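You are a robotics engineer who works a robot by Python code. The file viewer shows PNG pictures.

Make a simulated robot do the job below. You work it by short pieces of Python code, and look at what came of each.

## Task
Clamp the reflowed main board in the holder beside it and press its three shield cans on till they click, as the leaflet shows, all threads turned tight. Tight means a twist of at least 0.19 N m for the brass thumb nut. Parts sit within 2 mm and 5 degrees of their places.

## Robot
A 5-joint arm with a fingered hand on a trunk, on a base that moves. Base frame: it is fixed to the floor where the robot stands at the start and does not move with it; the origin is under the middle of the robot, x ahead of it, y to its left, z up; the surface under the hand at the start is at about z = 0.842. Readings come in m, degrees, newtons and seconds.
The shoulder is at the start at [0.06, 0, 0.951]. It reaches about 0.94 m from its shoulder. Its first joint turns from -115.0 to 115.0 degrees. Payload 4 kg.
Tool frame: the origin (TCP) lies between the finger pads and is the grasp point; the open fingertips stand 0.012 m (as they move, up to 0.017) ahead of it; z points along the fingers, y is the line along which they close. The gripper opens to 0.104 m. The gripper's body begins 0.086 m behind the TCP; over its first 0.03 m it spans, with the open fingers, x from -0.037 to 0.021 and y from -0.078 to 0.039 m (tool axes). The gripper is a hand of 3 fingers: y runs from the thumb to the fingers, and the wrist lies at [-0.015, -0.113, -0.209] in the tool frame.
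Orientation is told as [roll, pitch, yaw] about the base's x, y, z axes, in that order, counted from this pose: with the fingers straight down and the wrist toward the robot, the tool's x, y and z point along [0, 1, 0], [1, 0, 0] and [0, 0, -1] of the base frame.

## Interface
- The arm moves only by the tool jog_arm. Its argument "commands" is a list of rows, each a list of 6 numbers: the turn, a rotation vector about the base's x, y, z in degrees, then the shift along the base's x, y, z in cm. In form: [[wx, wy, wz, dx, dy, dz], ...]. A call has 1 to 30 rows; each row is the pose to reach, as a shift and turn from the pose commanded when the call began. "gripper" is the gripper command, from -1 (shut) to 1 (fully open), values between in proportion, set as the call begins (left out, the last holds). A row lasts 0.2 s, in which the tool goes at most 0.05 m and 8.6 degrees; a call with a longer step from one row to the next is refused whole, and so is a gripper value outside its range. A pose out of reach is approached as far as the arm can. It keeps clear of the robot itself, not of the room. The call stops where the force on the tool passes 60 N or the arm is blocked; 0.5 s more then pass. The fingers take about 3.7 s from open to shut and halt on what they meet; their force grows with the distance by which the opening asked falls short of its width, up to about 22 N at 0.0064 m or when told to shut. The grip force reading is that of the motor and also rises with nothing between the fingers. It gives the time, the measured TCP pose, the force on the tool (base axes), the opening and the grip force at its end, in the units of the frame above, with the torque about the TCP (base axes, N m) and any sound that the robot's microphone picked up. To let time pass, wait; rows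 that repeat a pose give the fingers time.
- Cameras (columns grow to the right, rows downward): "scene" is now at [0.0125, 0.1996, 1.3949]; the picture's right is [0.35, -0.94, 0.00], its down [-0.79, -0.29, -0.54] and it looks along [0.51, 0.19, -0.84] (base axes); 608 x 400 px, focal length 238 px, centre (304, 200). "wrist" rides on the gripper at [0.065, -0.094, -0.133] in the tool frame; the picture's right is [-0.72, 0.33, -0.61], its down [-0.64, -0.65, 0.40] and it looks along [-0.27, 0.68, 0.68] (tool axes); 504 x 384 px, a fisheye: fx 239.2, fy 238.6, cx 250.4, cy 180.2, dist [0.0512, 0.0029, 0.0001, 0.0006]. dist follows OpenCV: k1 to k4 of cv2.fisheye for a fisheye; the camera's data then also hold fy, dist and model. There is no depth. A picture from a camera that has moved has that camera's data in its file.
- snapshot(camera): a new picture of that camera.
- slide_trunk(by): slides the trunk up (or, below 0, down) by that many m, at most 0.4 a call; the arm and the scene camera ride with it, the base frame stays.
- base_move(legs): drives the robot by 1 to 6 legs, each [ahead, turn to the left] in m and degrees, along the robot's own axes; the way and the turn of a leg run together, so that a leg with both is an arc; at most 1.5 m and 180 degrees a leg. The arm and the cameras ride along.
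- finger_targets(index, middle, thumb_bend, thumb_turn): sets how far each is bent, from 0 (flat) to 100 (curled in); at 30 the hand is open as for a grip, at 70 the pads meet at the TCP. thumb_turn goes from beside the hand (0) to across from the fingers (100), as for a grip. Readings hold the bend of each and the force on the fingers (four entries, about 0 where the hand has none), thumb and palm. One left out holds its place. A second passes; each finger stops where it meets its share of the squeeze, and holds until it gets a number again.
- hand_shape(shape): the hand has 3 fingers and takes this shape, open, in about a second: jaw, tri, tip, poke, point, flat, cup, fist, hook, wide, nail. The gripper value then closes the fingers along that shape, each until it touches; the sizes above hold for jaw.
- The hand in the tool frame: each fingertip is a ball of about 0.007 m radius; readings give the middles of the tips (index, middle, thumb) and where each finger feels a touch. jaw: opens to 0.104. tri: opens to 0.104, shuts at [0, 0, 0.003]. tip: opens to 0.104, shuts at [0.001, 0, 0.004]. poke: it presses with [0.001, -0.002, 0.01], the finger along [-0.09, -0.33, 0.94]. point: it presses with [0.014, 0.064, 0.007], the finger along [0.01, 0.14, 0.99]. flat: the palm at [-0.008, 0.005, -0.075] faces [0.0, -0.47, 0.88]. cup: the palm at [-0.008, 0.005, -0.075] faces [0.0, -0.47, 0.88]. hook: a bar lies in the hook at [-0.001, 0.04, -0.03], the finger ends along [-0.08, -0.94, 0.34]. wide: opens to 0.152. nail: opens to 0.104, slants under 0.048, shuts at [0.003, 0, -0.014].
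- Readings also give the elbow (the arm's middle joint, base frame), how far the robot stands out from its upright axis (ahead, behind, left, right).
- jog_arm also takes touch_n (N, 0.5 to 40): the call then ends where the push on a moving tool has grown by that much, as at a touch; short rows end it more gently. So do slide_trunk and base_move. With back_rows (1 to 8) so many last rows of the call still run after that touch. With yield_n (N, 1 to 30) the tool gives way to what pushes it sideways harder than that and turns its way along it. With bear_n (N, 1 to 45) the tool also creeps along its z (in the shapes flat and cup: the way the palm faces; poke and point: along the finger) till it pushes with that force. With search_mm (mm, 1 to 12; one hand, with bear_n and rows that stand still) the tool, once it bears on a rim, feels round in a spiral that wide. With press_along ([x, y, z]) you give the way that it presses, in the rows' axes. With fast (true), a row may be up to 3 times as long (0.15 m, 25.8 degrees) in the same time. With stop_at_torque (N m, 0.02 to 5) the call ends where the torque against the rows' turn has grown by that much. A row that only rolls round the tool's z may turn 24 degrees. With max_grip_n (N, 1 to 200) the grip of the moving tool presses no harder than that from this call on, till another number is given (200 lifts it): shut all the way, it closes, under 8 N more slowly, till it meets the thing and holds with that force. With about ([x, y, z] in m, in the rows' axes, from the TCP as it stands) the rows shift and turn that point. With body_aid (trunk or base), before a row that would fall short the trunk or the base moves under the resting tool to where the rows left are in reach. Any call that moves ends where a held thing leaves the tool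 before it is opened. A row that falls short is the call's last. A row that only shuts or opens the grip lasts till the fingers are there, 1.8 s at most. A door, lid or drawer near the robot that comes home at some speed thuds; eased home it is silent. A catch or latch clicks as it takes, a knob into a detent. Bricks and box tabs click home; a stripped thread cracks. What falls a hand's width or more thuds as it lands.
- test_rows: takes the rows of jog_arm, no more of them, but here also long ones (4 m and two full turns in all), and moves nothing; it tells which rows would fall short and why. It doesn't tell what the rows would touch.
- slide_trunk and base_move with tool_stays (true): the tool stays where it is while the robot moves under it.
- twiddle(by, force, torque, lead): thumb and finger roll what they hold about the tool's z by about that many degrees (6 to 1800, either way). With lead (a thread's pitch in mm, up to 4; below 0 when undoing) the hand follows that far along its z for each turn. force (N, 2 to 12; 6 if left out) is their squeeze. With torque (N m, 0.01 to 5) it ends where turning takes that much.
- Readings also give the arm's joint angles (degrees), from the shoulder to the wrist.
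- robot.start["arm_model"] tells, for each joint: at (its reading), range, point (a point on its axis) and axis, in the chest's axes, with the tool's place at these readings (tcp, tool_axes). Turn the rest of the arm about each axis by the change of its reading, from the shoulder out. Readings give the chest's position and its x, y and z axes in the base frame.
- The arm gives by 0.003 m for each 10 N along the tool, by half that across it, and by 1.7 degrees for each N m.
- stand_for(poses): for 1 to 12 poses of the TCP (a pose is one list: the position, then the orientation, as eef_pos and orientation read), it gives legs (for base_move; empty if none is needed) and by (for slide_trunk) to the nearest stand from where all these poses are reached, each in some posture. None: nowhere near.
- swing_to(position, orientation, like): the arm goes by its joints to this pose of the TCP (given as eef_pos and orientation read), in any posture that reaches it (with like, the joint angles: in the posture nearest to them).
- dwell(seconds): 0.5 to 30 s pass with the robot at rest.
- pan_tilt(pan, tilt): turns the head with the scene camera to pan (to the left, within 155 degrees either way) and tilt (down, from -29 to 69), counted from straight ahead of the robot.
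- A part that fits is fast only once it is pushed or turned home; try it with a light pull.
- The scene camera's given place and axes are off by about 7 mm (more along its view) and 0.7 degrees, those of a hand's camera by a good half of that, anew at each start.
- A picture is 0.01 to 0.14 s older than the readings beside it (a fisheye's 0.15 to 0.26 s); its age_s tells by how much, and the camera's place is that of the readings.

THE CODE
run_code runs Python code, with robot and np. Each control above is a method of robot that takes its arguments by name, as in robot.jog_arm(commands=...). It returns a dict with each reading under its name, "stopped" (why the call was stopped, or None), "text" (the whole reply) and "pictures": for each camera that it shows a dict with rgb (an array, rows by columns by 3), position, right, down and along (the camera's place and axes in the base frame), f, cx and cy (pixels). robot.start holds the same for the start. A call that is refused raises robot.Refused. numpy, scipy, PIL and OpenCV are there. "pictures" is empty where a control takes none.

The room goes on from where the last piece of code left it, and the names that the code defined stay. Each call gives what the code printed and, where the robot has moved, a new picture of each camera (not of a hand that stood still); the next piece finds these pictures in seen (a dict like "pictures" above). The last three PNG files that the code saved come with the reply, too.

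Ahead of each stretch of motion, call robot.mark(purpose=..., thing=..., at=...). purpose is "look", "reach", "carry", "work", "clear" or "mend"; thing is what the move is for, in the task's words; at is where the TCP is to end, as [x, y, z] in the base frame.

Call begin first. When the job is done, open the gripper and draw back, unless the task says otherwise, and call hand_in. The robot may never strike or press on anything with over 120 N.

Request:
begin()

```text
The code runs in /workdir/runs/start0.
time_s: 0.0
eef_pos: [0.479, -0.2781, 1.0194]
orientation: [-0.4, 0.1, -34.8]
force: [0.0, 0.3, 0.4]
moment: [0.0, -0.03, 0.01]
finger_gap: 0.1037
grasp_force: 0.1
shape: jaw
bend: [30.0, 30.0, 30.0, 97.0]
finger forces: [0.1, 0.1, 0.0, 0.0, 0.0, 0.0]
fingertips: [[0.0059, 0.0585, 0.0026], [-0.011, 0.0586, 0.0044], [-0.0002, -0.0587, 0.0018]]
joint angles: [35.2, 0.4, 0.0, 105.6, 0.0, 37.1, -0.7]
elbow: [0.0944, -0.0235, 1.2923]
trunk travel left (down, up): [-0.464, 0.526]
robot x, y, heading: [0.003, -0.0017, -0.1]
stands out: [0.543, 0.286, 0.326, 0.338]
chest position: [-0.0003, -0.0005, 0.9508]
chest axes: [[1.0, 0.0, 0.0], [0.0, 1.0, 0.0], [0.0, 0.0, 1.0]]
head pan, tilt: [20.3, 57.4]
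at 0 s; pictures: scene, wrist
```

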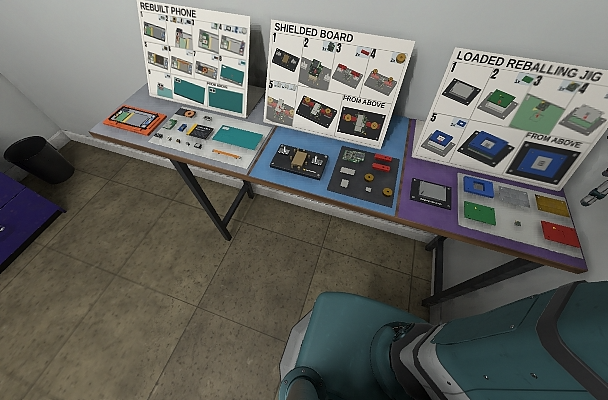

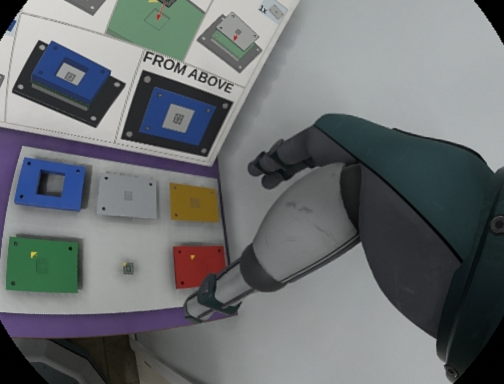

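```python
from PIL import Image
import cv2, json
s=robot.start
for k,v in s.items():
    if k not in('pictures','text'): print(k,v)
for n,p in s['pictures'].items():
    print(n,{k:v for k,v in p.items() if k!='rgb'})
def crop(p,x0,y0,x1,y1,sc,name):
    im=Image.fromarray(np.asarray(p['rgb']).astype(np.uint8)).crop((x0,y0,x1,y1))
    im=im.resize((int(im.width*sc),int(im.height*sc)),Image.LANCZOS); im.save(name)
crop(s['pictures']['scene'],250,10,430,150,6,'a.png')
crop(s['pictures']['scene'],240,120,420,220,6,'b.png')
```

```text
stopped None
time_s 0.0
eef_pos [0.479, -0.2781, 1.0194]
orientation [-0.4, 0.1, -34.8]
force [0.0, 0.3, 0.4]
moment [0.0, -0.03, 0.01]
finger_gap 0.1037
grasp_force 0.1
shape jaw
bend [30.0, 30.0, 30.0, 97.0]
finger forces [0.1, 0.1, 0.0, 0.0, 0.0, 0.0]
fingertips [[0.0059, 0.0585, 0.0026], [-0.011, 0.0586, 0.0044], [-0.0002, -0.0587, 0.0018]]
joint angles [35.2, 0.4, 0.0, 105.6, 0.0, 37.1, -0.7]
elbow [0.0944, -0.0235, 1.2923]
trunk travel left (down, up) [-0.464, 0.526]
robot x, y, heading [0.003, -0.0017, -0.1]
stands out [0.543, 0.286, 0.326, 0.338]
chest position [-0.0003, -0.0005, 0.9508]
chest axes [[1.0, 0.0, 0.0], [0.0, 1.0, 0.0], [0.0, 0.0, 1.0]]
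head pan, tilt [20.3, 57.4]
arm_model {'at': [35.23, 0.37, 0.0, 105.56, 0.0, 37.08, -0.7], 'range': [[-112.0, 112.0], [-18.0, 155.0], [0.0, 0.0], [2.0, 147.0], [0.0, 0.0], [-115.0, 115.0], [-172.0, 172.0]], 'point': [[0.06, 0.0, -0.0999], [0.06, 0.0, 0.0001], [0.0605, -0.0004, 0.1019], [0.0923, -0.0229, 0.3392], [0.1898, -0.0917, 0.344], [0.3792, -0.2255, 0.2778], [0.4137, -0.2498, 0.2219]], 'axis': [[0.0, 0.0, -1.0], [0.5769, 0.8168, 0.0], [0.0, 0.0, 0.0], [0.5769, 0.8168, 0.0], [0.0, 0.0, 0.0], [0.5769, 0.8168, 0.0], [0.4915, -0.3471, -0.7987]], 'slides': [False, False, False, False, False, False, False], 'tcp': [0.4803, -0.2789, 0.0684], 'tool_axes': [[0.5688, 0.8224, -0.0073], [0.8224, -0.5689, -0.0001], [-0.0043, -0.006, -1.0]]}
scene {'position': array([0.0125, 0.1996, 1.3949]), 'right': array([ 0.3463, -0.9381,  0.    ]), 'down': array([-0.7903, -0.2918, -0.5387]), 'along': array([ 0.5054,  0.1866, -0.8425]), 'f': 237.8, 'cx': 304.0, 'cy': 200.0, 'age_s': 0.044}
wrist {'position': array([ 0.44  , -0.1714,  1.151 ]), 'right': array([-0.1382, -0.7738,  0.6182]), 'down': array([-0.903 , -0.158 , -0.3996]), 'along': array([ 0.4068, -0.6135, -0.6768]), 'f': 239.2, 'cx': 250.4, 'cy': 180.2, 'fy': 238.6, 'dist': array([0.0512, 0.0029, 0.0001, 0.0006]), 'model': 'fisheye', 'age_s': 0.216}
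at 0 s; pictures: a.png, b.png
```

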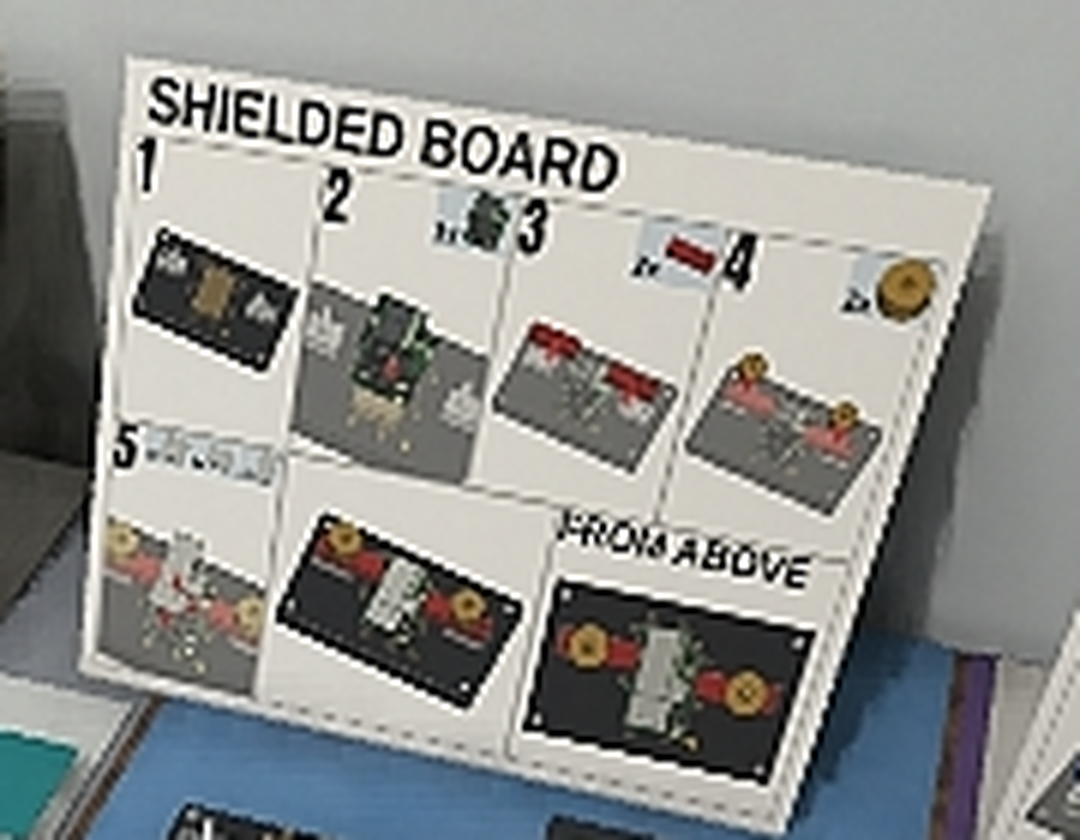

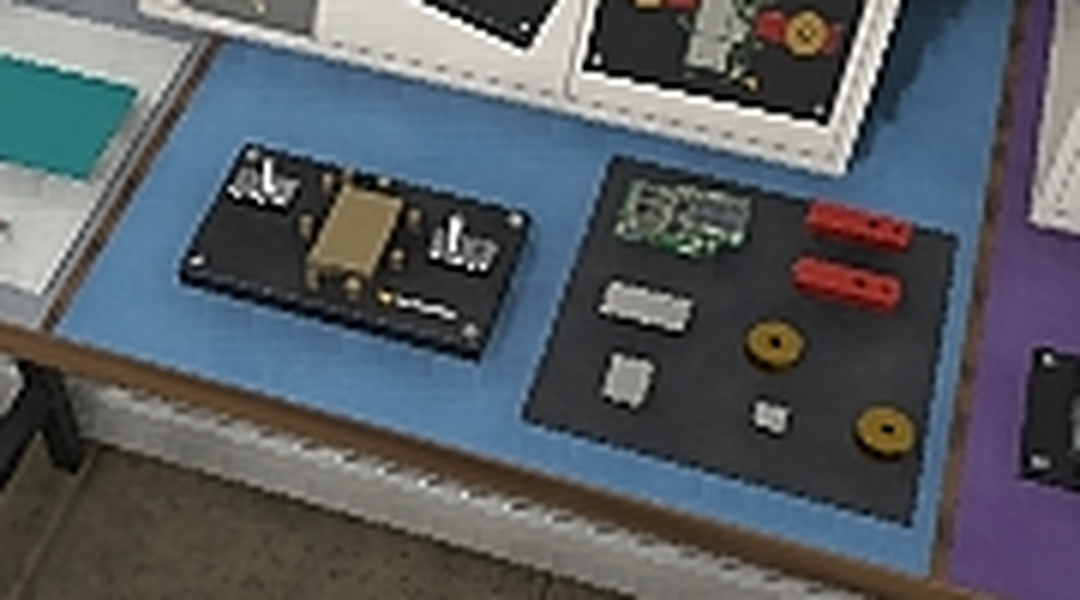

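```python
def ray(p,u,v):
    if p.get('model')=='fisheye':
        K=np.array([[p['f'],0,p['cx']],[0,p['fy'],p['cy']],[0,0,1.]])
        xd=(u-p['cx'])/p['f']; yd=(v-p['cy'])/p['fy']; td=np.hypot(xd,yd); t=td; k=p['dist']
        for _ in range(20): t=td/(1+k[0]*t**2+k[1]*t**4+k[2]*t**6+k[3]*t**8)
        c=np.array([np.sin(t)*xd/max(td,1e-9),np.sin(t)*yd/max(td,1e-9),np.cos(t)])
    else:
        c=np.array([(u-p['cx'])/p['f'],(v-p['cy'])/p['f'],1.])
    d=c[0]*np.array(p['right'])+c[1]*np.array(p['down'])+c[2]*np.array(p['along'])
    return d/np.linalg.norm(d)
def hit(p,u,v,z):
    d=ray(p,u,v); o=np.array(p['position']); return o+d*(z-o[2])/d[2]
def proj(p,P):
    P=np.asarray(P,float)-np.array(p['position'])
    x=P@np.array(p['right']);y=P@np.array(p['down']);z=P@np.array(p['along'])
    if p.get('model')=='fisheye':
        r=np.hypot(x,y);t=np.arctan2(r,z);k=p['dist']
        td=t*(1+k[0]*t**2+k[1]*t**4+k[2]*t**6+k[3]*t**8)
        return np.stack([p['cx']+p['f']*td*x/np.maximum(r,1e-12),p['cy']+p['fy']*td*y/np.maximum(r,1e-12)],-1)
    return np.stack([p['cx']+p['f']*x/z,p['cy']+p['f']*y/z],-1)
def ortho(p,x0,x1,y0,y1,z,res,name=None,grid=0.05,gain=1.0):
    xs=np.arange(x1,x0,-res); ys=np.arange(y1,y0,-res)
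    X,Y=np.meshgrid(xs,ys,indexing='ij')
    uv=proj(p,np.stack([X,Y,np.full_like(X,z)],-1)).astype(np.float32)
    im=cv2.remap(np.asarray(p['rgb']).astype(np.float32),uv[...,0],uv[...,1],cv2.INTER_CUBIC)
    im=np.ascontiguousarray(np.clip(im*gain,0,255).astype(np.uint8))
    if grid:
        for x in np.arange(np.ceil(x0/grid)*grid,x1,grid):
            r=int(round((x1-x)/res)); cv2.line(im,(0,r),(12,r),(255,255,0),1); cv2.putText(im,'%.3f'%x,(14,r+4),0,0.4,(255,255,0),1)
            for y in np.arange(np.ceil(y0/grid)*grid,y1,grid):
                c=int(round((y1-y)/res)); cv2.drawMarker(im,(c,r),(0,255,255),0,5,1)
        for y in np.arange(np.ceil(y0/grid)*grid,y1,grid):
            c=int(round((y1-y)/res)); cv2.line(im,(c,0),(c,12),(255,255,0),1); cv2.putText(im,'%.3f'%y,(c-18,24),0,0.4,(255,255,0),1)
    if name: Image.fromarray(im).save(name)
    return im
def avg(cam,n=6):
    ps=[robot.snapshot(camera=cam)['pictures'][cam] for _ in range(n)]
    p=dict(ps[-1]); p['rgb']=np.mean([q['rgb'].astype(float) for q in ps],0); return p
r=robot.snapshot(camera='scene'); print(r['text'])
S0=avg('scene',4)
print(np.abs(S0['rgb']-r['pictures']['scene']['rgb']).mean())
ortho(S0,0.3,0.8,-0.4,0.7,0.842,0.001,'a.png')
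ortho(S0,0.38,0.72,0.05,0.6,0.845,0.0005,'b.png')
print(robot.snapshot(camera='scene')['text'])
```

```text
taken
0.6752950246710526
taken
at 0 s; pictures: a.png, b.png
```

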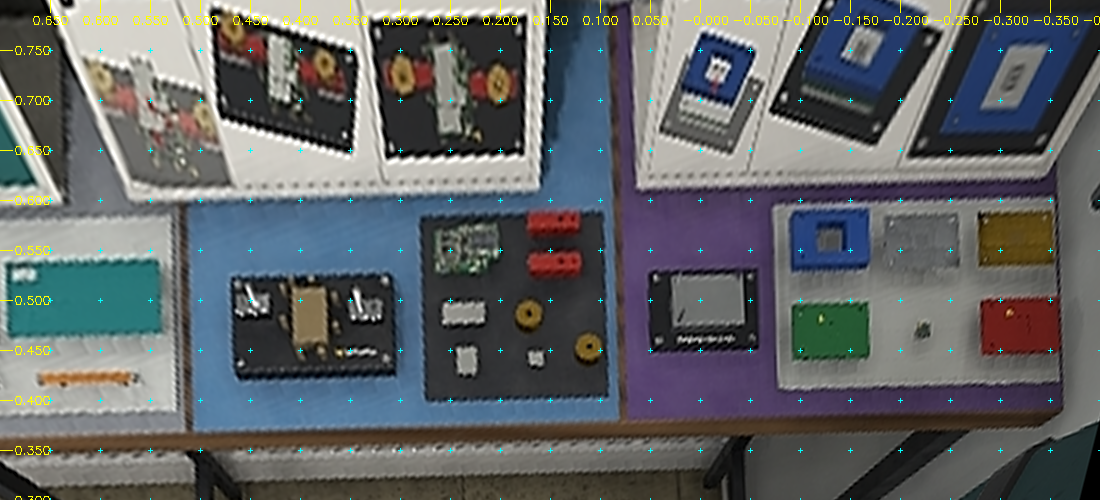

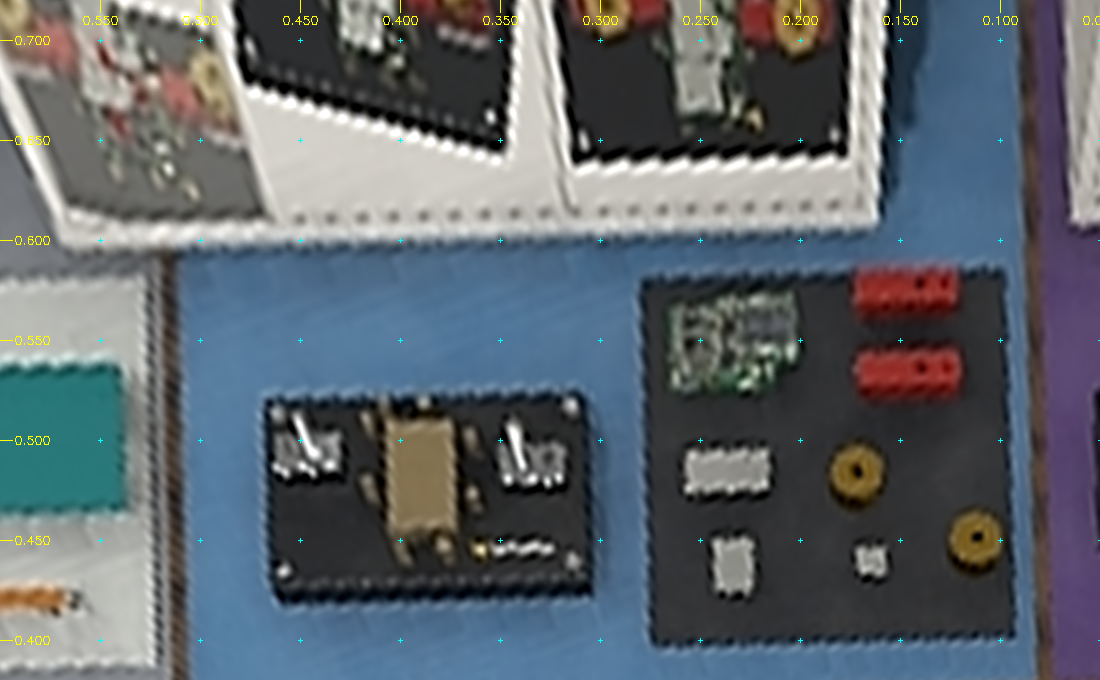

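```python
def save(p,name,sc=1):
    im=Image.fromarray(np.clip(p['rgb'],0,255).astype(np.uint8))
    if sc!=1: im=im.resize((int(im.width*sc),int(im.height*sc)),Image.LANCZOS)
    im.save(name)
robot.mark(purpose='look',thing='free floor beside the bench',at=s['eef_pos'])
r=robot.pan_tilt(pan=-80,tilt=55); SR=avg('scene',1); save(SR,'a.png',1.6)
r=robot.pan_tilt(pan=85,tilt=55); SL=avg('scene',1); save(SL,'b.png',1.6)
print(r['text'])
for p in (SR,SL): print({k:v for k,v in p.items() if k!='rgb'})
```

```text
time_s: 5.1
eef_pos: [0.479, -0.2781, 1.0193]
orientation: [-0.4, 0.1, -34.8]
force: [-0.5, 0.4, 1.0]
moment: [-0.02, 0.0, 0.0]
finger_gap: 0.1037
grasp_force: 0.0
shape: jaw
bend: [30.0, 30.0, 30.0, 97.0]
finger forces: [0.0, 0.0, 0.0, 0.0, 0.0, 0.1]
fingertips: [[0.0059, 0.0585, 0.0026], [-0.011, 0.0586, 0.0044], [-0.0002, -0.0587, 0.0018]]
joint angles: [35.2, 0.4, 0.0, 105.6, 0.0, 37.1, -0.7]
elbow: [0.0944, -0.0235, 1.2923]
trunk travel left (down, up): [-0.464, 0.526]
robot x, y, heading: [0.003, -0.0017, -0.1]
stands out: [0.543, 0.286, 0.326, 0.338]
chest position: [-0.0003, -0.0005, 0.9508]
chest axes: [[1.0, 0.0, 0.0], [0.0, 1.0, 0.0], [0.0, 0.0, 1.0]]
head pan, tilt: [85.0, 55.0]
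{'position': array([-0.0462,  0.0936,  1.398 ]), 'right': array([-0.985 , -0.1724,  0.    ]), 'down': array([-0.1413,  0.8072, -0.5731]), 'along': array([ 0.0988, -0.5646, -0.8195]), 'f': 237.8, 'cx': 304.0, 'cy': 200.0, 'age_s': 0.021}
{'position': array([-0.0529,  0.2531,  1.3979]), 'right': array([ 0.9961, -0.0879,  0.    ]), 'down': array([-0.072 , -0.8161, -0.5733]), 'along': array([ 0.0504,  0.5711, -0.8193]), 'f': 237.8, 'cx': 304.0, 'cy': 200.0, 'age_s': 0.016}
at 5 s; pictures: scene, wrist, a.png, b.png
```

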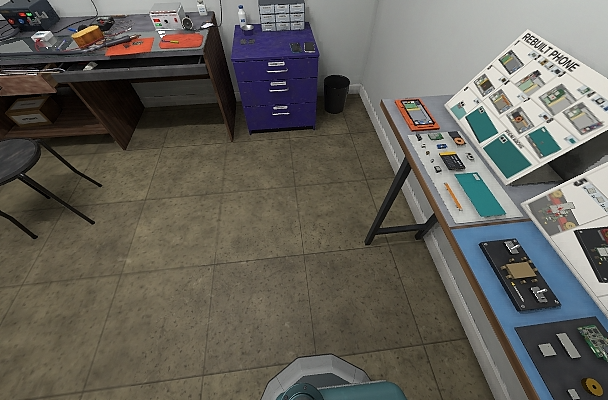

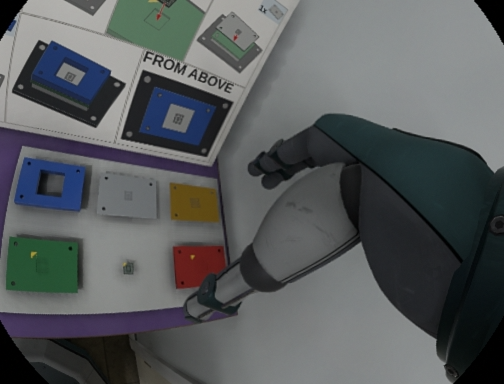

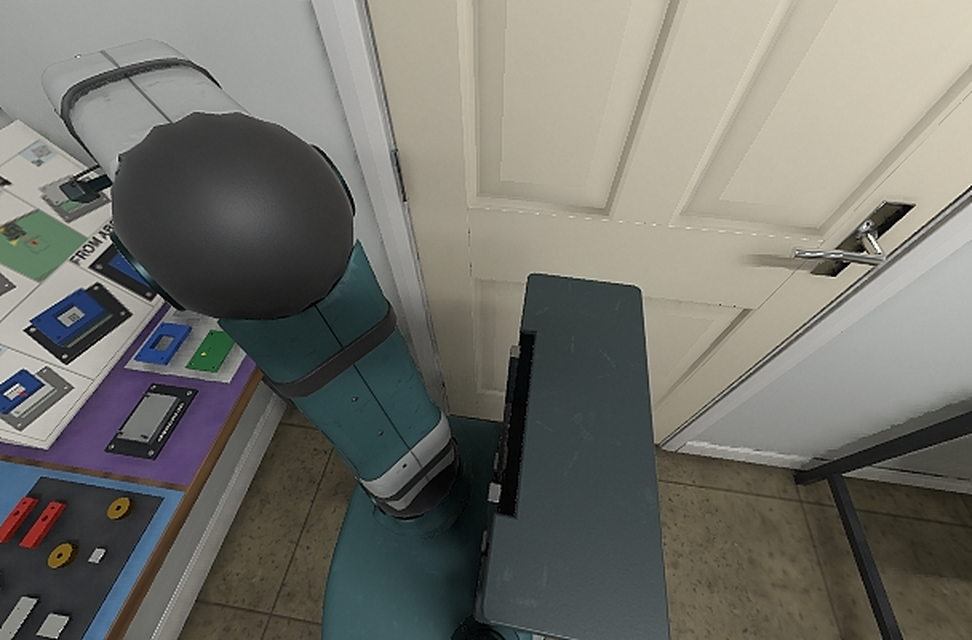

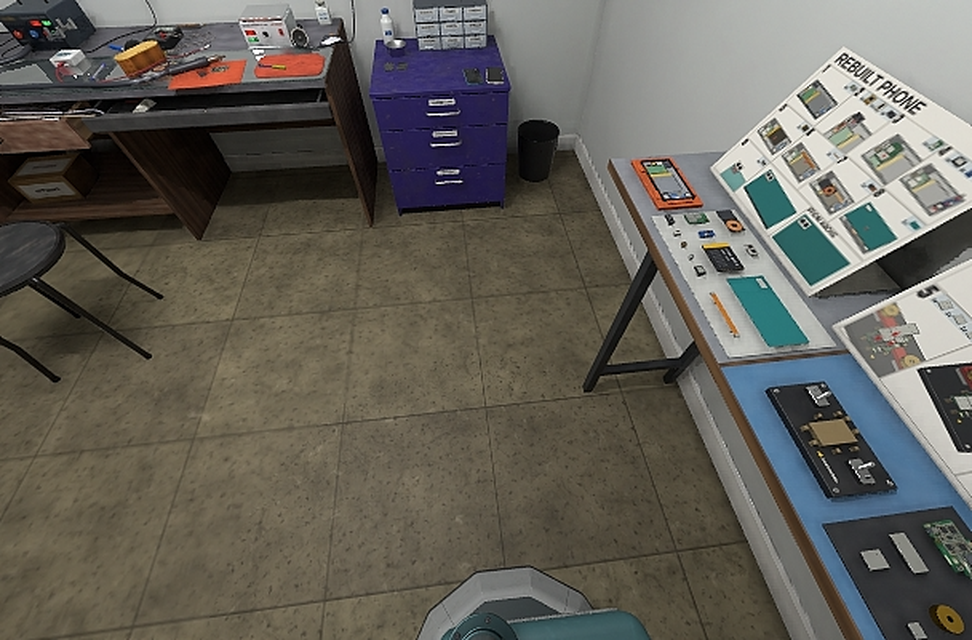

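```python
np.set_printoptions(precision=4,suppress=True,linewidth=150)
def tri(obs):
    A=np.zeros((3,3));b=np.zeros(3)
    for p,u,v in obs:
        d=ray(p,u,v);M=np.eye(3)-np.outer(d,d);A+=M;b+=M@np.array(p['position'])
    X=np.linalg.solve(A,b)
    return X,[np.round(proj(p,X)-[u,v],1) for p,u,v in obs]
print('leg foot',hit(SL,588/1.6,391/1.6,0),hit(S0,229,240,0))
print('wall right',hit(SR,665/1.6,450/1.6,0),hit(SR,790/1.6,470/1.6,0),hit(SR,450/1.6,415/1.6,0))
print('cabinet',hit(SL,400/1.6,215/1.6,0),hit(SL,503/1.6,208/1.6,0))
print('stool',hit(SL,150/1.6,357/1.6,0))
print('wall front',hit(SL,750/1.6,540/1.6,0),hit(S0,300,208,0))
print('right leg',hit(S0,424,304,0.1),hit(S0,424,304,0.0))
print('leaflet phone TL',tri([(S0,137,-1),(SL,843/1.6,47/1.6)]))
print('leaflet BL',tri([(S0,263.5,121.5),(SL,833/1.6,328/1.6)]))
print('nut',tri([(S0,240+775/6,120+343/6),(SL,910/1.6,593/1.6),(SR,62/1.6,554/1.6)]))
a=ortho(SL,-0.9,0.9,-0.7,2.0,0,0.003,grid=0.2);b=ortho(S0,-0.9,0.9,-0.7,2.0,0,0.003,grid=0.2)
Image.fromarray(np.vstack([a,b])).save('a.png')
crop(SL,460,220,608,400,6,'b.png')
crop(SR,0,280,130,400,7,'c.png')
```

```text
leg foot [0.4043 0.8497 0.    ] [0.406  0.8475 0.    ]
wall right [-0.6133 -0.4155  0.    ] [-1.0396 -0.4198 -0.    ] [ 0.1829 -0.4097  0.    ]
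cabinet [-0.3826  1.9792  0.    ] [0.1943 1.9883 0.    ]
stool [-1.3905  1.1628  0.    ]
wall front [0.796  0.2996 0.    ] [0.7791 0.5117 0.    ]
right leg [ 0.4143 -0.2981  0.1   ] [ 0.4453 -0.3366  0.    ]
leaflet phone TL (array([0.8986, 1.24  , 1.0246]), [array([0.2, 0.5]), array([ 0.3, -0.4])])
leaflet BL (array([0.6785, 0.6161, 0.7655]), [array([0.2, 0.8]), array([ 0.7, -0.7])])
nut (array([0.6477, 0.1717, 0.6459]), [array([-3.4,  0.1]), array([12.4,  5.1]), array([6.6, 0.7])])
at 5 s; pictures: a.png, b.png, c.png
```

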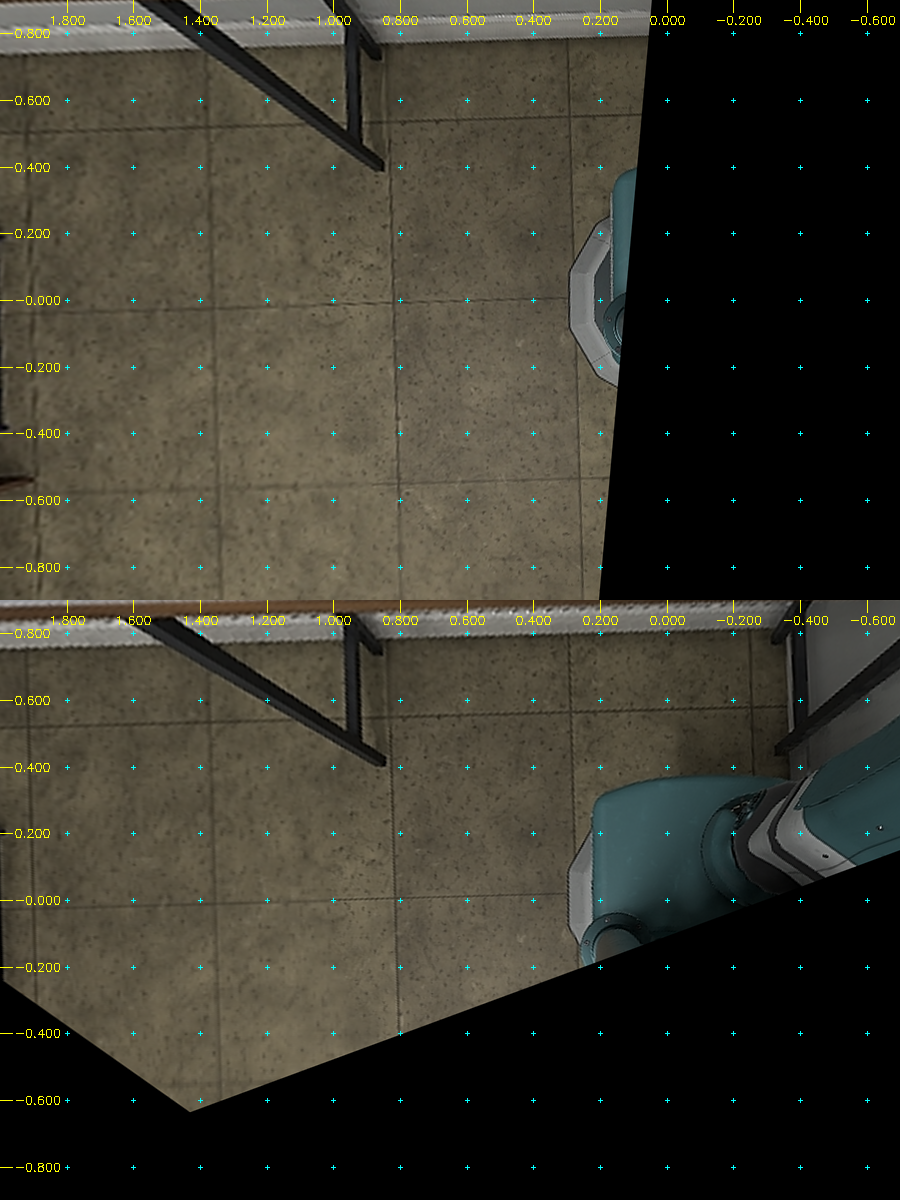

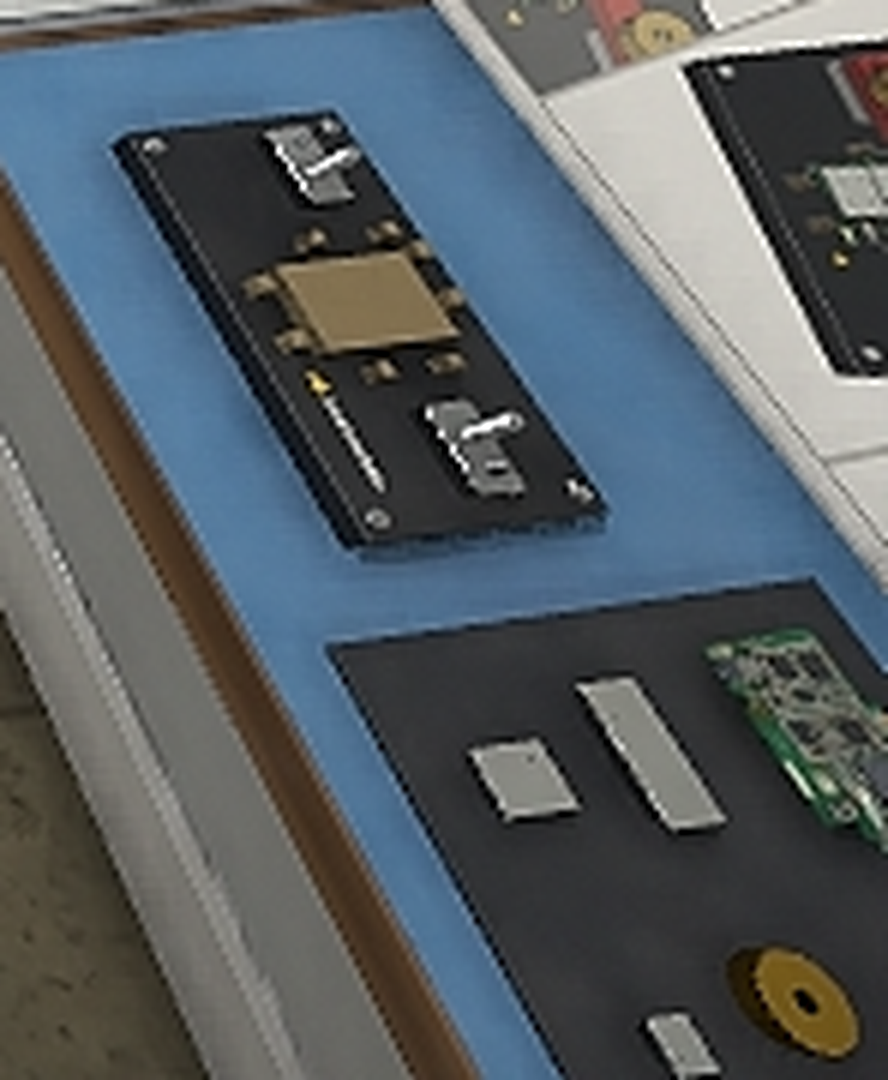

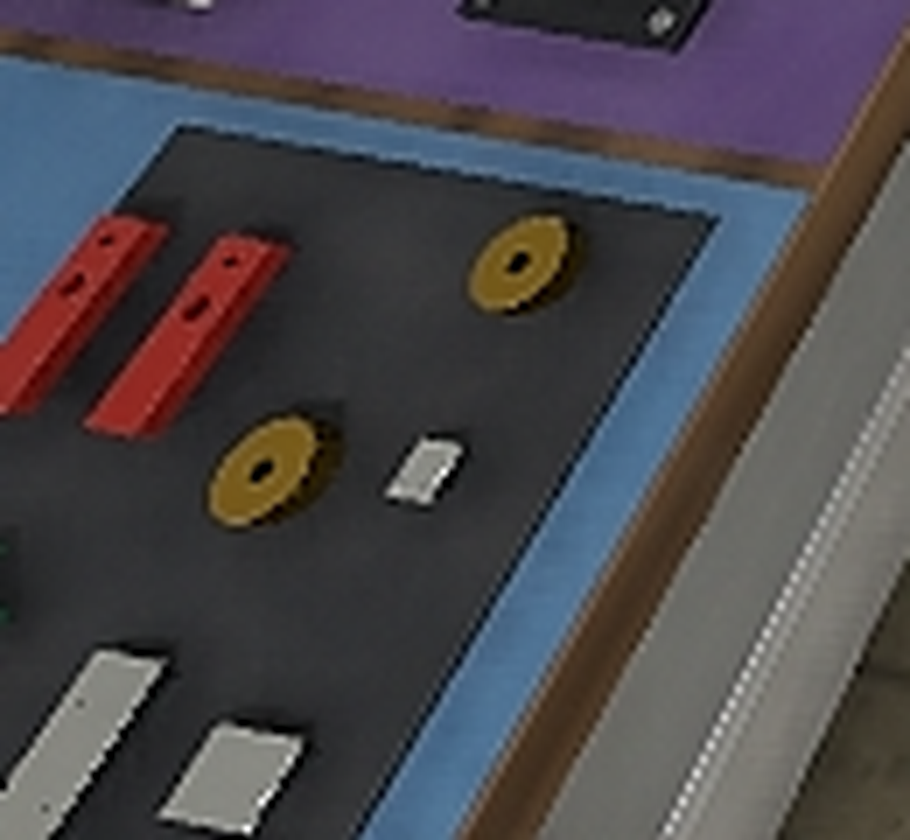

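```python
from scipy.spatial.transform import Rotation as Rot
from scipy.optimize import least_squares, brentq
AM=s['arm_model']
R0=np.array([[0,1,0],[1,0,0],[0,0,-1.]]).T
def ori2R(o): return Rot.from_euler('xyz',o,degrees=True).as_matrix()@R0
def R2ori(R): return Rot.from_matrix(R@R0.T).as_euler('xyz',degrees=True)
print(ori2R(s['orientation']).T, AM['tool_axes'])
def Rz(a): return Rot.from_euler('z',a,degrees=True).as_matrix()
def Rx(a): return Rot.from_euler('x',a,degrees=True).as_matrix()
def Ry(a): return Rot.from_euler('y',a,degrees=True).as_matrix()
TA=Rot.from_matrix(np.array(AM['tool_axes']).T).as_matrix()
def fk(q):
    p=np.array(AM['tcp']);R=TA.copy()
    for i in range(6,-1,-1):
        ax=np.array(AM['axis'][i])
        if not ax.any(): continue
        M=Rot.from_rotvec(ax/np.linalg.norm(ax)*np.radians(q[i]-AM['at'][i])).as_matrix()
        c=np.array(AM['point'][i]); p=c+M@(p-c); R=M@R
    return p,R
A_T=TA.T@np.array(AM['axis'][6]); W_T=TA.T@(np.array(AM['point'][5])-AM['tcp'])
print('roll axis in tool',A_T,'wrist in tool',W_T)
last=r
def shoulder(r=None):
    r=r or last
    return np.array(r['chest position'])+0.06*np.array(r['chest axes'][0])
def plane_err(p,R,sh):
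    w=p+R@W_T-sh; a=R@A_T; n=np.array([-w[1],w[0],0]); n/=np.linalg.norm(n); return a@n
def fit_yaw(p,R,sh=None):
    "turn R about the vertical by the least angle that makes the pose reachable"
    sh=shoulder() if sh is None else sh
    f=lambda y: plane_err(p,Rz(y)@R,sh)
    y=brentq(f,-80,80); return Rz(y)@R
def fit_lean(p,R,sh=None):
    "turn R about its own y by the least angle that makes the pose reachable"
    sh=shoulder() if sh is None else sh
    f=lambda y: plane_err(p,R@Ry(y),sh)
    y=brentq(f,-70,70); return R@Ry(y),y
def pose(r=None):
    r=r or last
    return np.array(r['eef_pos']),ori2R(r['orientation'])
def rows_of(path,p0,R0_):
    return [list(np.round(np.r_[Rot.from_matrix(R@R0_.T).as_rotvec(degrees=True),(p-p0)*100],4)) for p,R in path]
p0,Rc=pose(); print(plane_err(p0,Rc,shoulder()))
tgt=np.array([0.53,0.22,0.93]); path=[];R=Rz(-35)@R0
for t in np.linspace(0,1,17)[1:]:
    e=t*t*(3-2*t); p=p0+(tgt-p0)*e; p[2]=p0[2]+(tgt[2]-p0[2])*e**3; R=fit_yaw(p,R); path.append((p,R))
rows=rows_of(path,p0,Rc); print(np.array(rows))
print(robot.test_rows(commands=rows)['text'])
print(robot.test_rows(commands=[[0,0,10,0,0,0]])['text'])
print(robot.test_rows(commands=[[0,0,3,0,0,0]])['text'])
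print(robot.stand_for(poses=[[0.49,0.385,0.86,0,0,0]])['text'])
print(robot.stand_for(poses=[[0.55,0.235,0.85,0,0,-90]])['text'])
print(robot.stand_for(poses=[[0.49,0.44,0.87,0,0,180]])['text'])
```

```text
[[ 0.5707  0.8211 -0.007 ]
 [ 0.8211 -0.5707 -0.0017]
 [-0.0054 -0.0047 -1.    ]] [[0.5688, 0.8224, -0.0073], [0.8224, -0.5689, -0.0001], [-0.0043, -0.006, -1.0]]
roll axis in tool [-0.      0.6018  0.7987] wrist in tool [-0.0151 -0.1135 -0.2093]
-0.0020011094592911074
[[ 0.2717 -0.3101  0.1302  0.0573  0.5594 -0.    ]
 [ 0.2761 -0.3062  1.7492  0.2191  2.1403 -0.0007]
 [ 0.2831 -0.2999  4.3575  0.4707  4.5967 -0.007 ]
 [ 0.2924 -0.2912  7.9027  0.7969  7.7828 -0.0341]
 [ 0.3037 -0.28   12.3144  1.1829 11.5526 -0.1114]
 [ 0.3166 -0.2666 17.4727  1.6137 15.7602 -0.2829]
 [ 0.3305 -0.2512 23.1843  2.0744 20.2596 -0.6009]
 [ 0.3445 -0.2345 29.1816  2.55   24.905  -1.1162]
 [ 0.358  -0.2173 35.1529  3.0256 29.5504 -1.8646]
 [ 0.3703 -0.2006 40.7933  3.4863 34.0498 -2.8526]
 [ 0.381  -0.1851 45.8524  3.9171 38.2574 -4.0462]
 [ 0.3897 -0.1715 50.1573  4.3031 42.0272 -5.364 ]
 [ 0.3965 -0.1605 53.6048  4.6293 45.2133 -6.6788]
 [ 0.4014 -0.1522 56.1362  4.8809 47.6697 -7.8276]
 [ 0.4044 -0.147  57.7057  5.0427 49.2506 -8.6325]
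 [ 0.4054 -0.1452 58.2498  5.1    49.81   -8.93  ]]
every row is in reach
fingertips at the last pose, as now bent (base frame): [[0.582, 0.248, 0.927], [0.59, 0.233, 0.926], [0.477, 0.196, 0.928]]
would fall short: row 1 (row 1: the arm can't take that pose from this posture; short by 0.002 m and 8.0 degrees; no clear posture reaches the last pose from here; it does with the base -0.2 m ahead and 0.0 to the left; with body_aid the robot looks for a place from which the rows are in reach)
fingertips at the last pose, as now bent (base frame): [[0.535, -0.298, 1.016], [0.529, -0.314, 1.015], [0.427, -0.254, 1.017]]
every row is in reach
fingertips at the last pose, as now bent (base frame): [[0.533, -0.304, 1.016], [0.525, -0.319, 1.015], [0.43, -0.248, 1.017]]
legs: [[0.0, -90.0], [-0.375, 0.0], [0.0, 90.0]]
by: 0.0
legs: None
by: None
legs: None
by: None
at 5 s; pictures: scene, wrist
```

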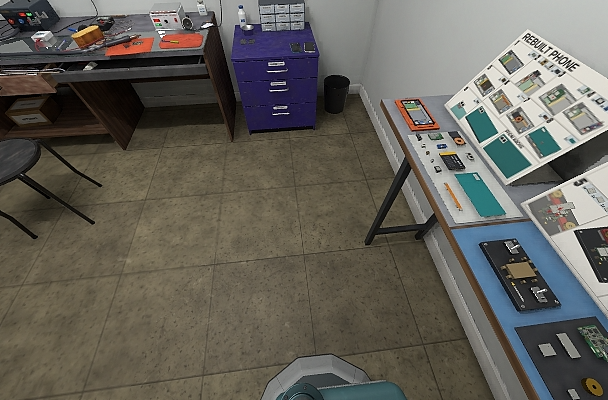

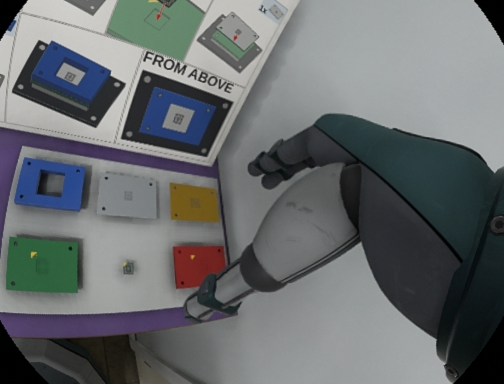

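```python
LOG=[]
def brief(r):
    ks=['time_s','stopped','eef_pos','orientation','force','moment','finger_gap','grasp_force','bend','finger forces','fingertips','joint angles','robot x, y, heading','chest position']
    known=set(s.keys())
    print(' | '.join('%s %s'%(k,r[k]) for k in ks if k in r))
    ex={k:v for k,v in r.items() if k not in known}
    if ex: print('   EXTRA',ex)
def keep(r,show=True):
    global last
    last=r; LOG.append(r)
    if show: brief(r)
    return r
robot.mark(purpose='reach',thing='reflowed main board',at=list(tgt))
keep(robot.pan_tilt(pan=12,tilt=48),False)
r=keep(robot.jog_arm(commands=rows_of(path,np.array([0.48,-0.278,1.02]),Rz(-35)@R0)))
print(r['text'])
W1=avg('wrist',4); S1=avg('scene',2); save(W1,'a.png',2.5)
```

```text
time_s 10.6 | stopped None | eef_pos [0.5318, 0.2187, 0.9299] | orientation [-0.4, 0.0, 23.7] | force [-0.4, 0.7, -0.9] | moment [0.02, 0.02, 0.04] | finger_gap 0.1036 | grasp_force 0.0 | bend [30.0, 30.0, 30.0, 97.0] | finger forces [0.0, 0.0, 0.0, 0.0, 0.0, 0.0] | fingertips [[0.0059, 0.0585, 0.0026], [-0.011, 0.0586, 0.0044], [-0.0002, -0.0587, 0.0018]] | joint angles [-23.3, 7.2, 0.0, 112.8, 0.0, 22.9, -0.6] | robot x, y, heading [0.003, -0.0017, -0.1] | chest position [-0.0003, -0.0004, 0.9508]
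   EXTRA {"joints allow a turn about the tool's z of": [0.0, 0.0]}
time_s: 10.6
eef_pos: [0.5318, 0.2187, 0.9299]
orientation: [-0.4, 0.0, 23.7]
force: [-0.4, 0.7, -0.9]
moment: [0.02, 0.02, 0.04]
finger_gap: 0.1036
grasp_force: 0.0
shape: jaw
bend: [30.0, 30.0, 30.0, 97.0]
finger forces: [0.0, 0.0, 0.0, 0.0, 0.0, 0.0]
fingertips: [[0.0059, 0.0585, 0.0026], [-0.011, 0.0586, 0.0044], [-0.0002, -0.0587, 0.0018]]
joint angles: [-23.3, 7.2, 0.0, 112.8, 0.0, 22.9, -0.6]
elbow: [0.132, 0.0296, 1.282]
joints allow a turn about the tool's z of: [0.0, 0.0]
trunk travel left (down, up): [-0.464, 0.526]
robot x, y, heading: [0.003, -0.0017, -0.1]
stands out: [0.608, 0.286, 0.326, 0.326]
chest position: [-0.0003, -0.0004, 0.9508]
chest axes: [[1.0, 0.0, 0.0], [0.0, 1.0, -0.0001], [0.0, 0.0001, 1.0]]
head pan, tilt: [12.1, 48.0]
at 11 s; pictures: scene, wrist, a.png
```

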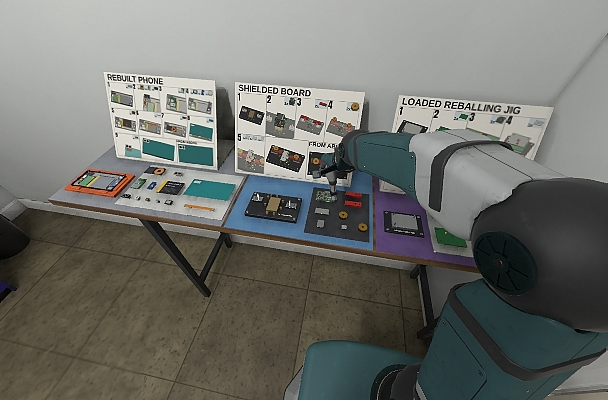

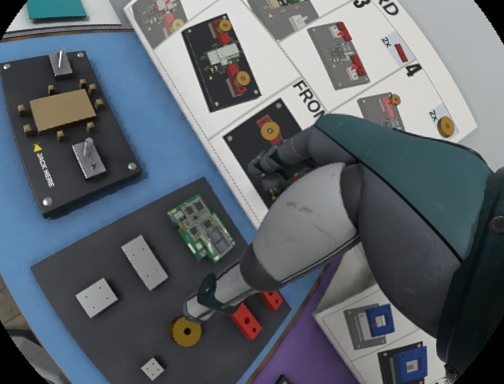

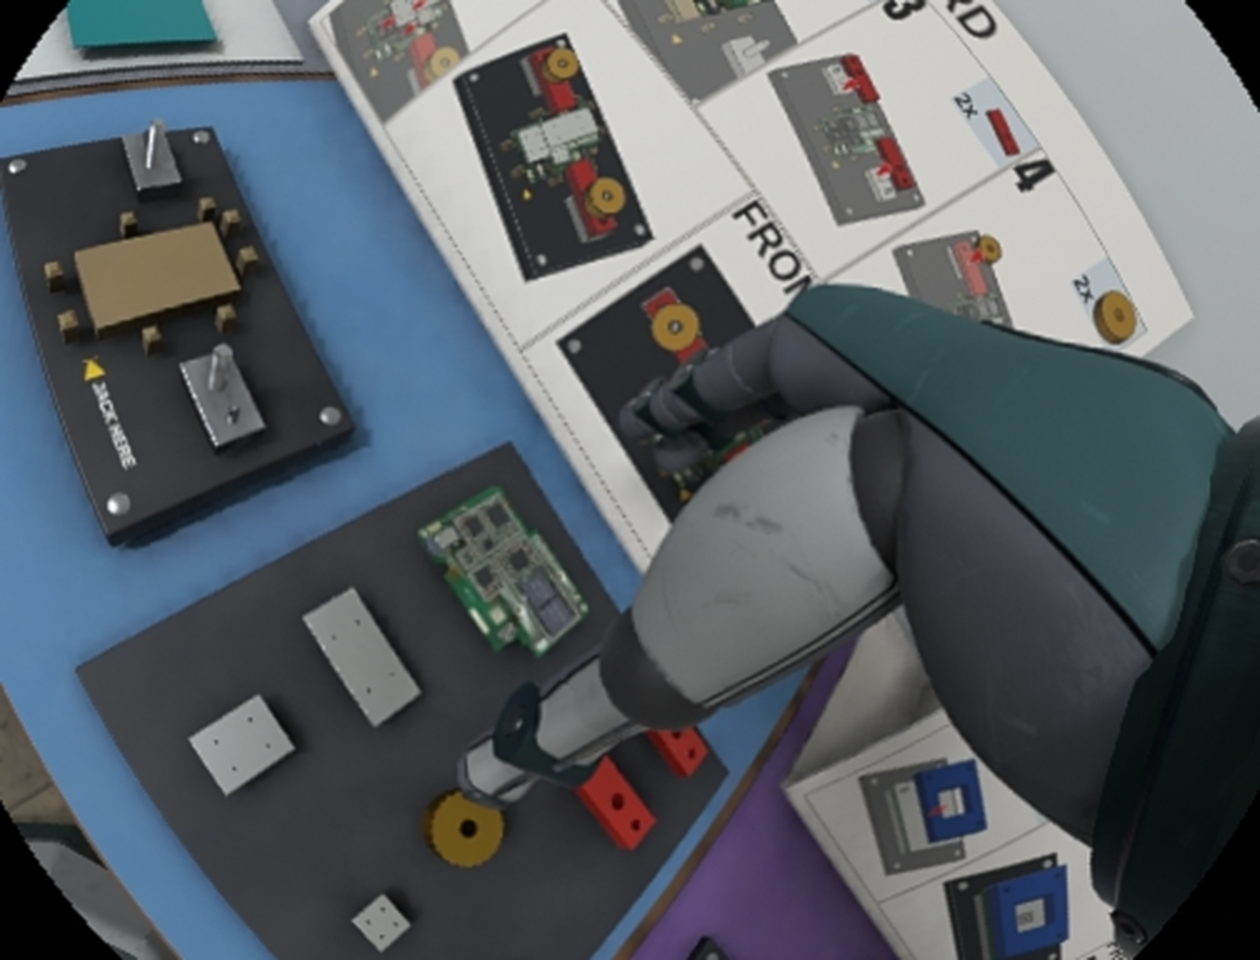

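```python
ortho(W1,0.40,0.60,0.09,0.30,0.845,0.0002,'a.png',grid=0.02,gain=1.3)
ortho(W1,0.40,0.55,0.28,0.50,0.86,0.0002,'b.png',grid=0.02,gain=1.3)
def view(p,u,v,up,fov,name,n=900,gain=1.2):
    d=ray(p,u,v); rt=np.cross(d,up); rt/=np.linalg.norm(rt); dn=np.cross(d,rt)
    g=np.linspace(-1,1,n)*np.tan(np.radians(fov/2)); X,Y=np.meshgrid(g,g)
    P=np.array(p['position'])+d+X[...,None]*rt+Y[...,None]*dn
    uv=proj(p,P).astype(np.float32)
    im=np.clip(cv2.remap(np.asarray(p['rgb']).astype(np.float32),uv[...,0],uv[...,1],cv2.INTER_CUBIC)*gain,0,255).astype(np.uint8)
    if name: Image.fromarray(im).save(name)
    return im
view(W1,222,62,np.array([0.7,0,0.7]),30,'c.png')
```

```text
at 11 s; pictures: a.png, b.png, c.png
```

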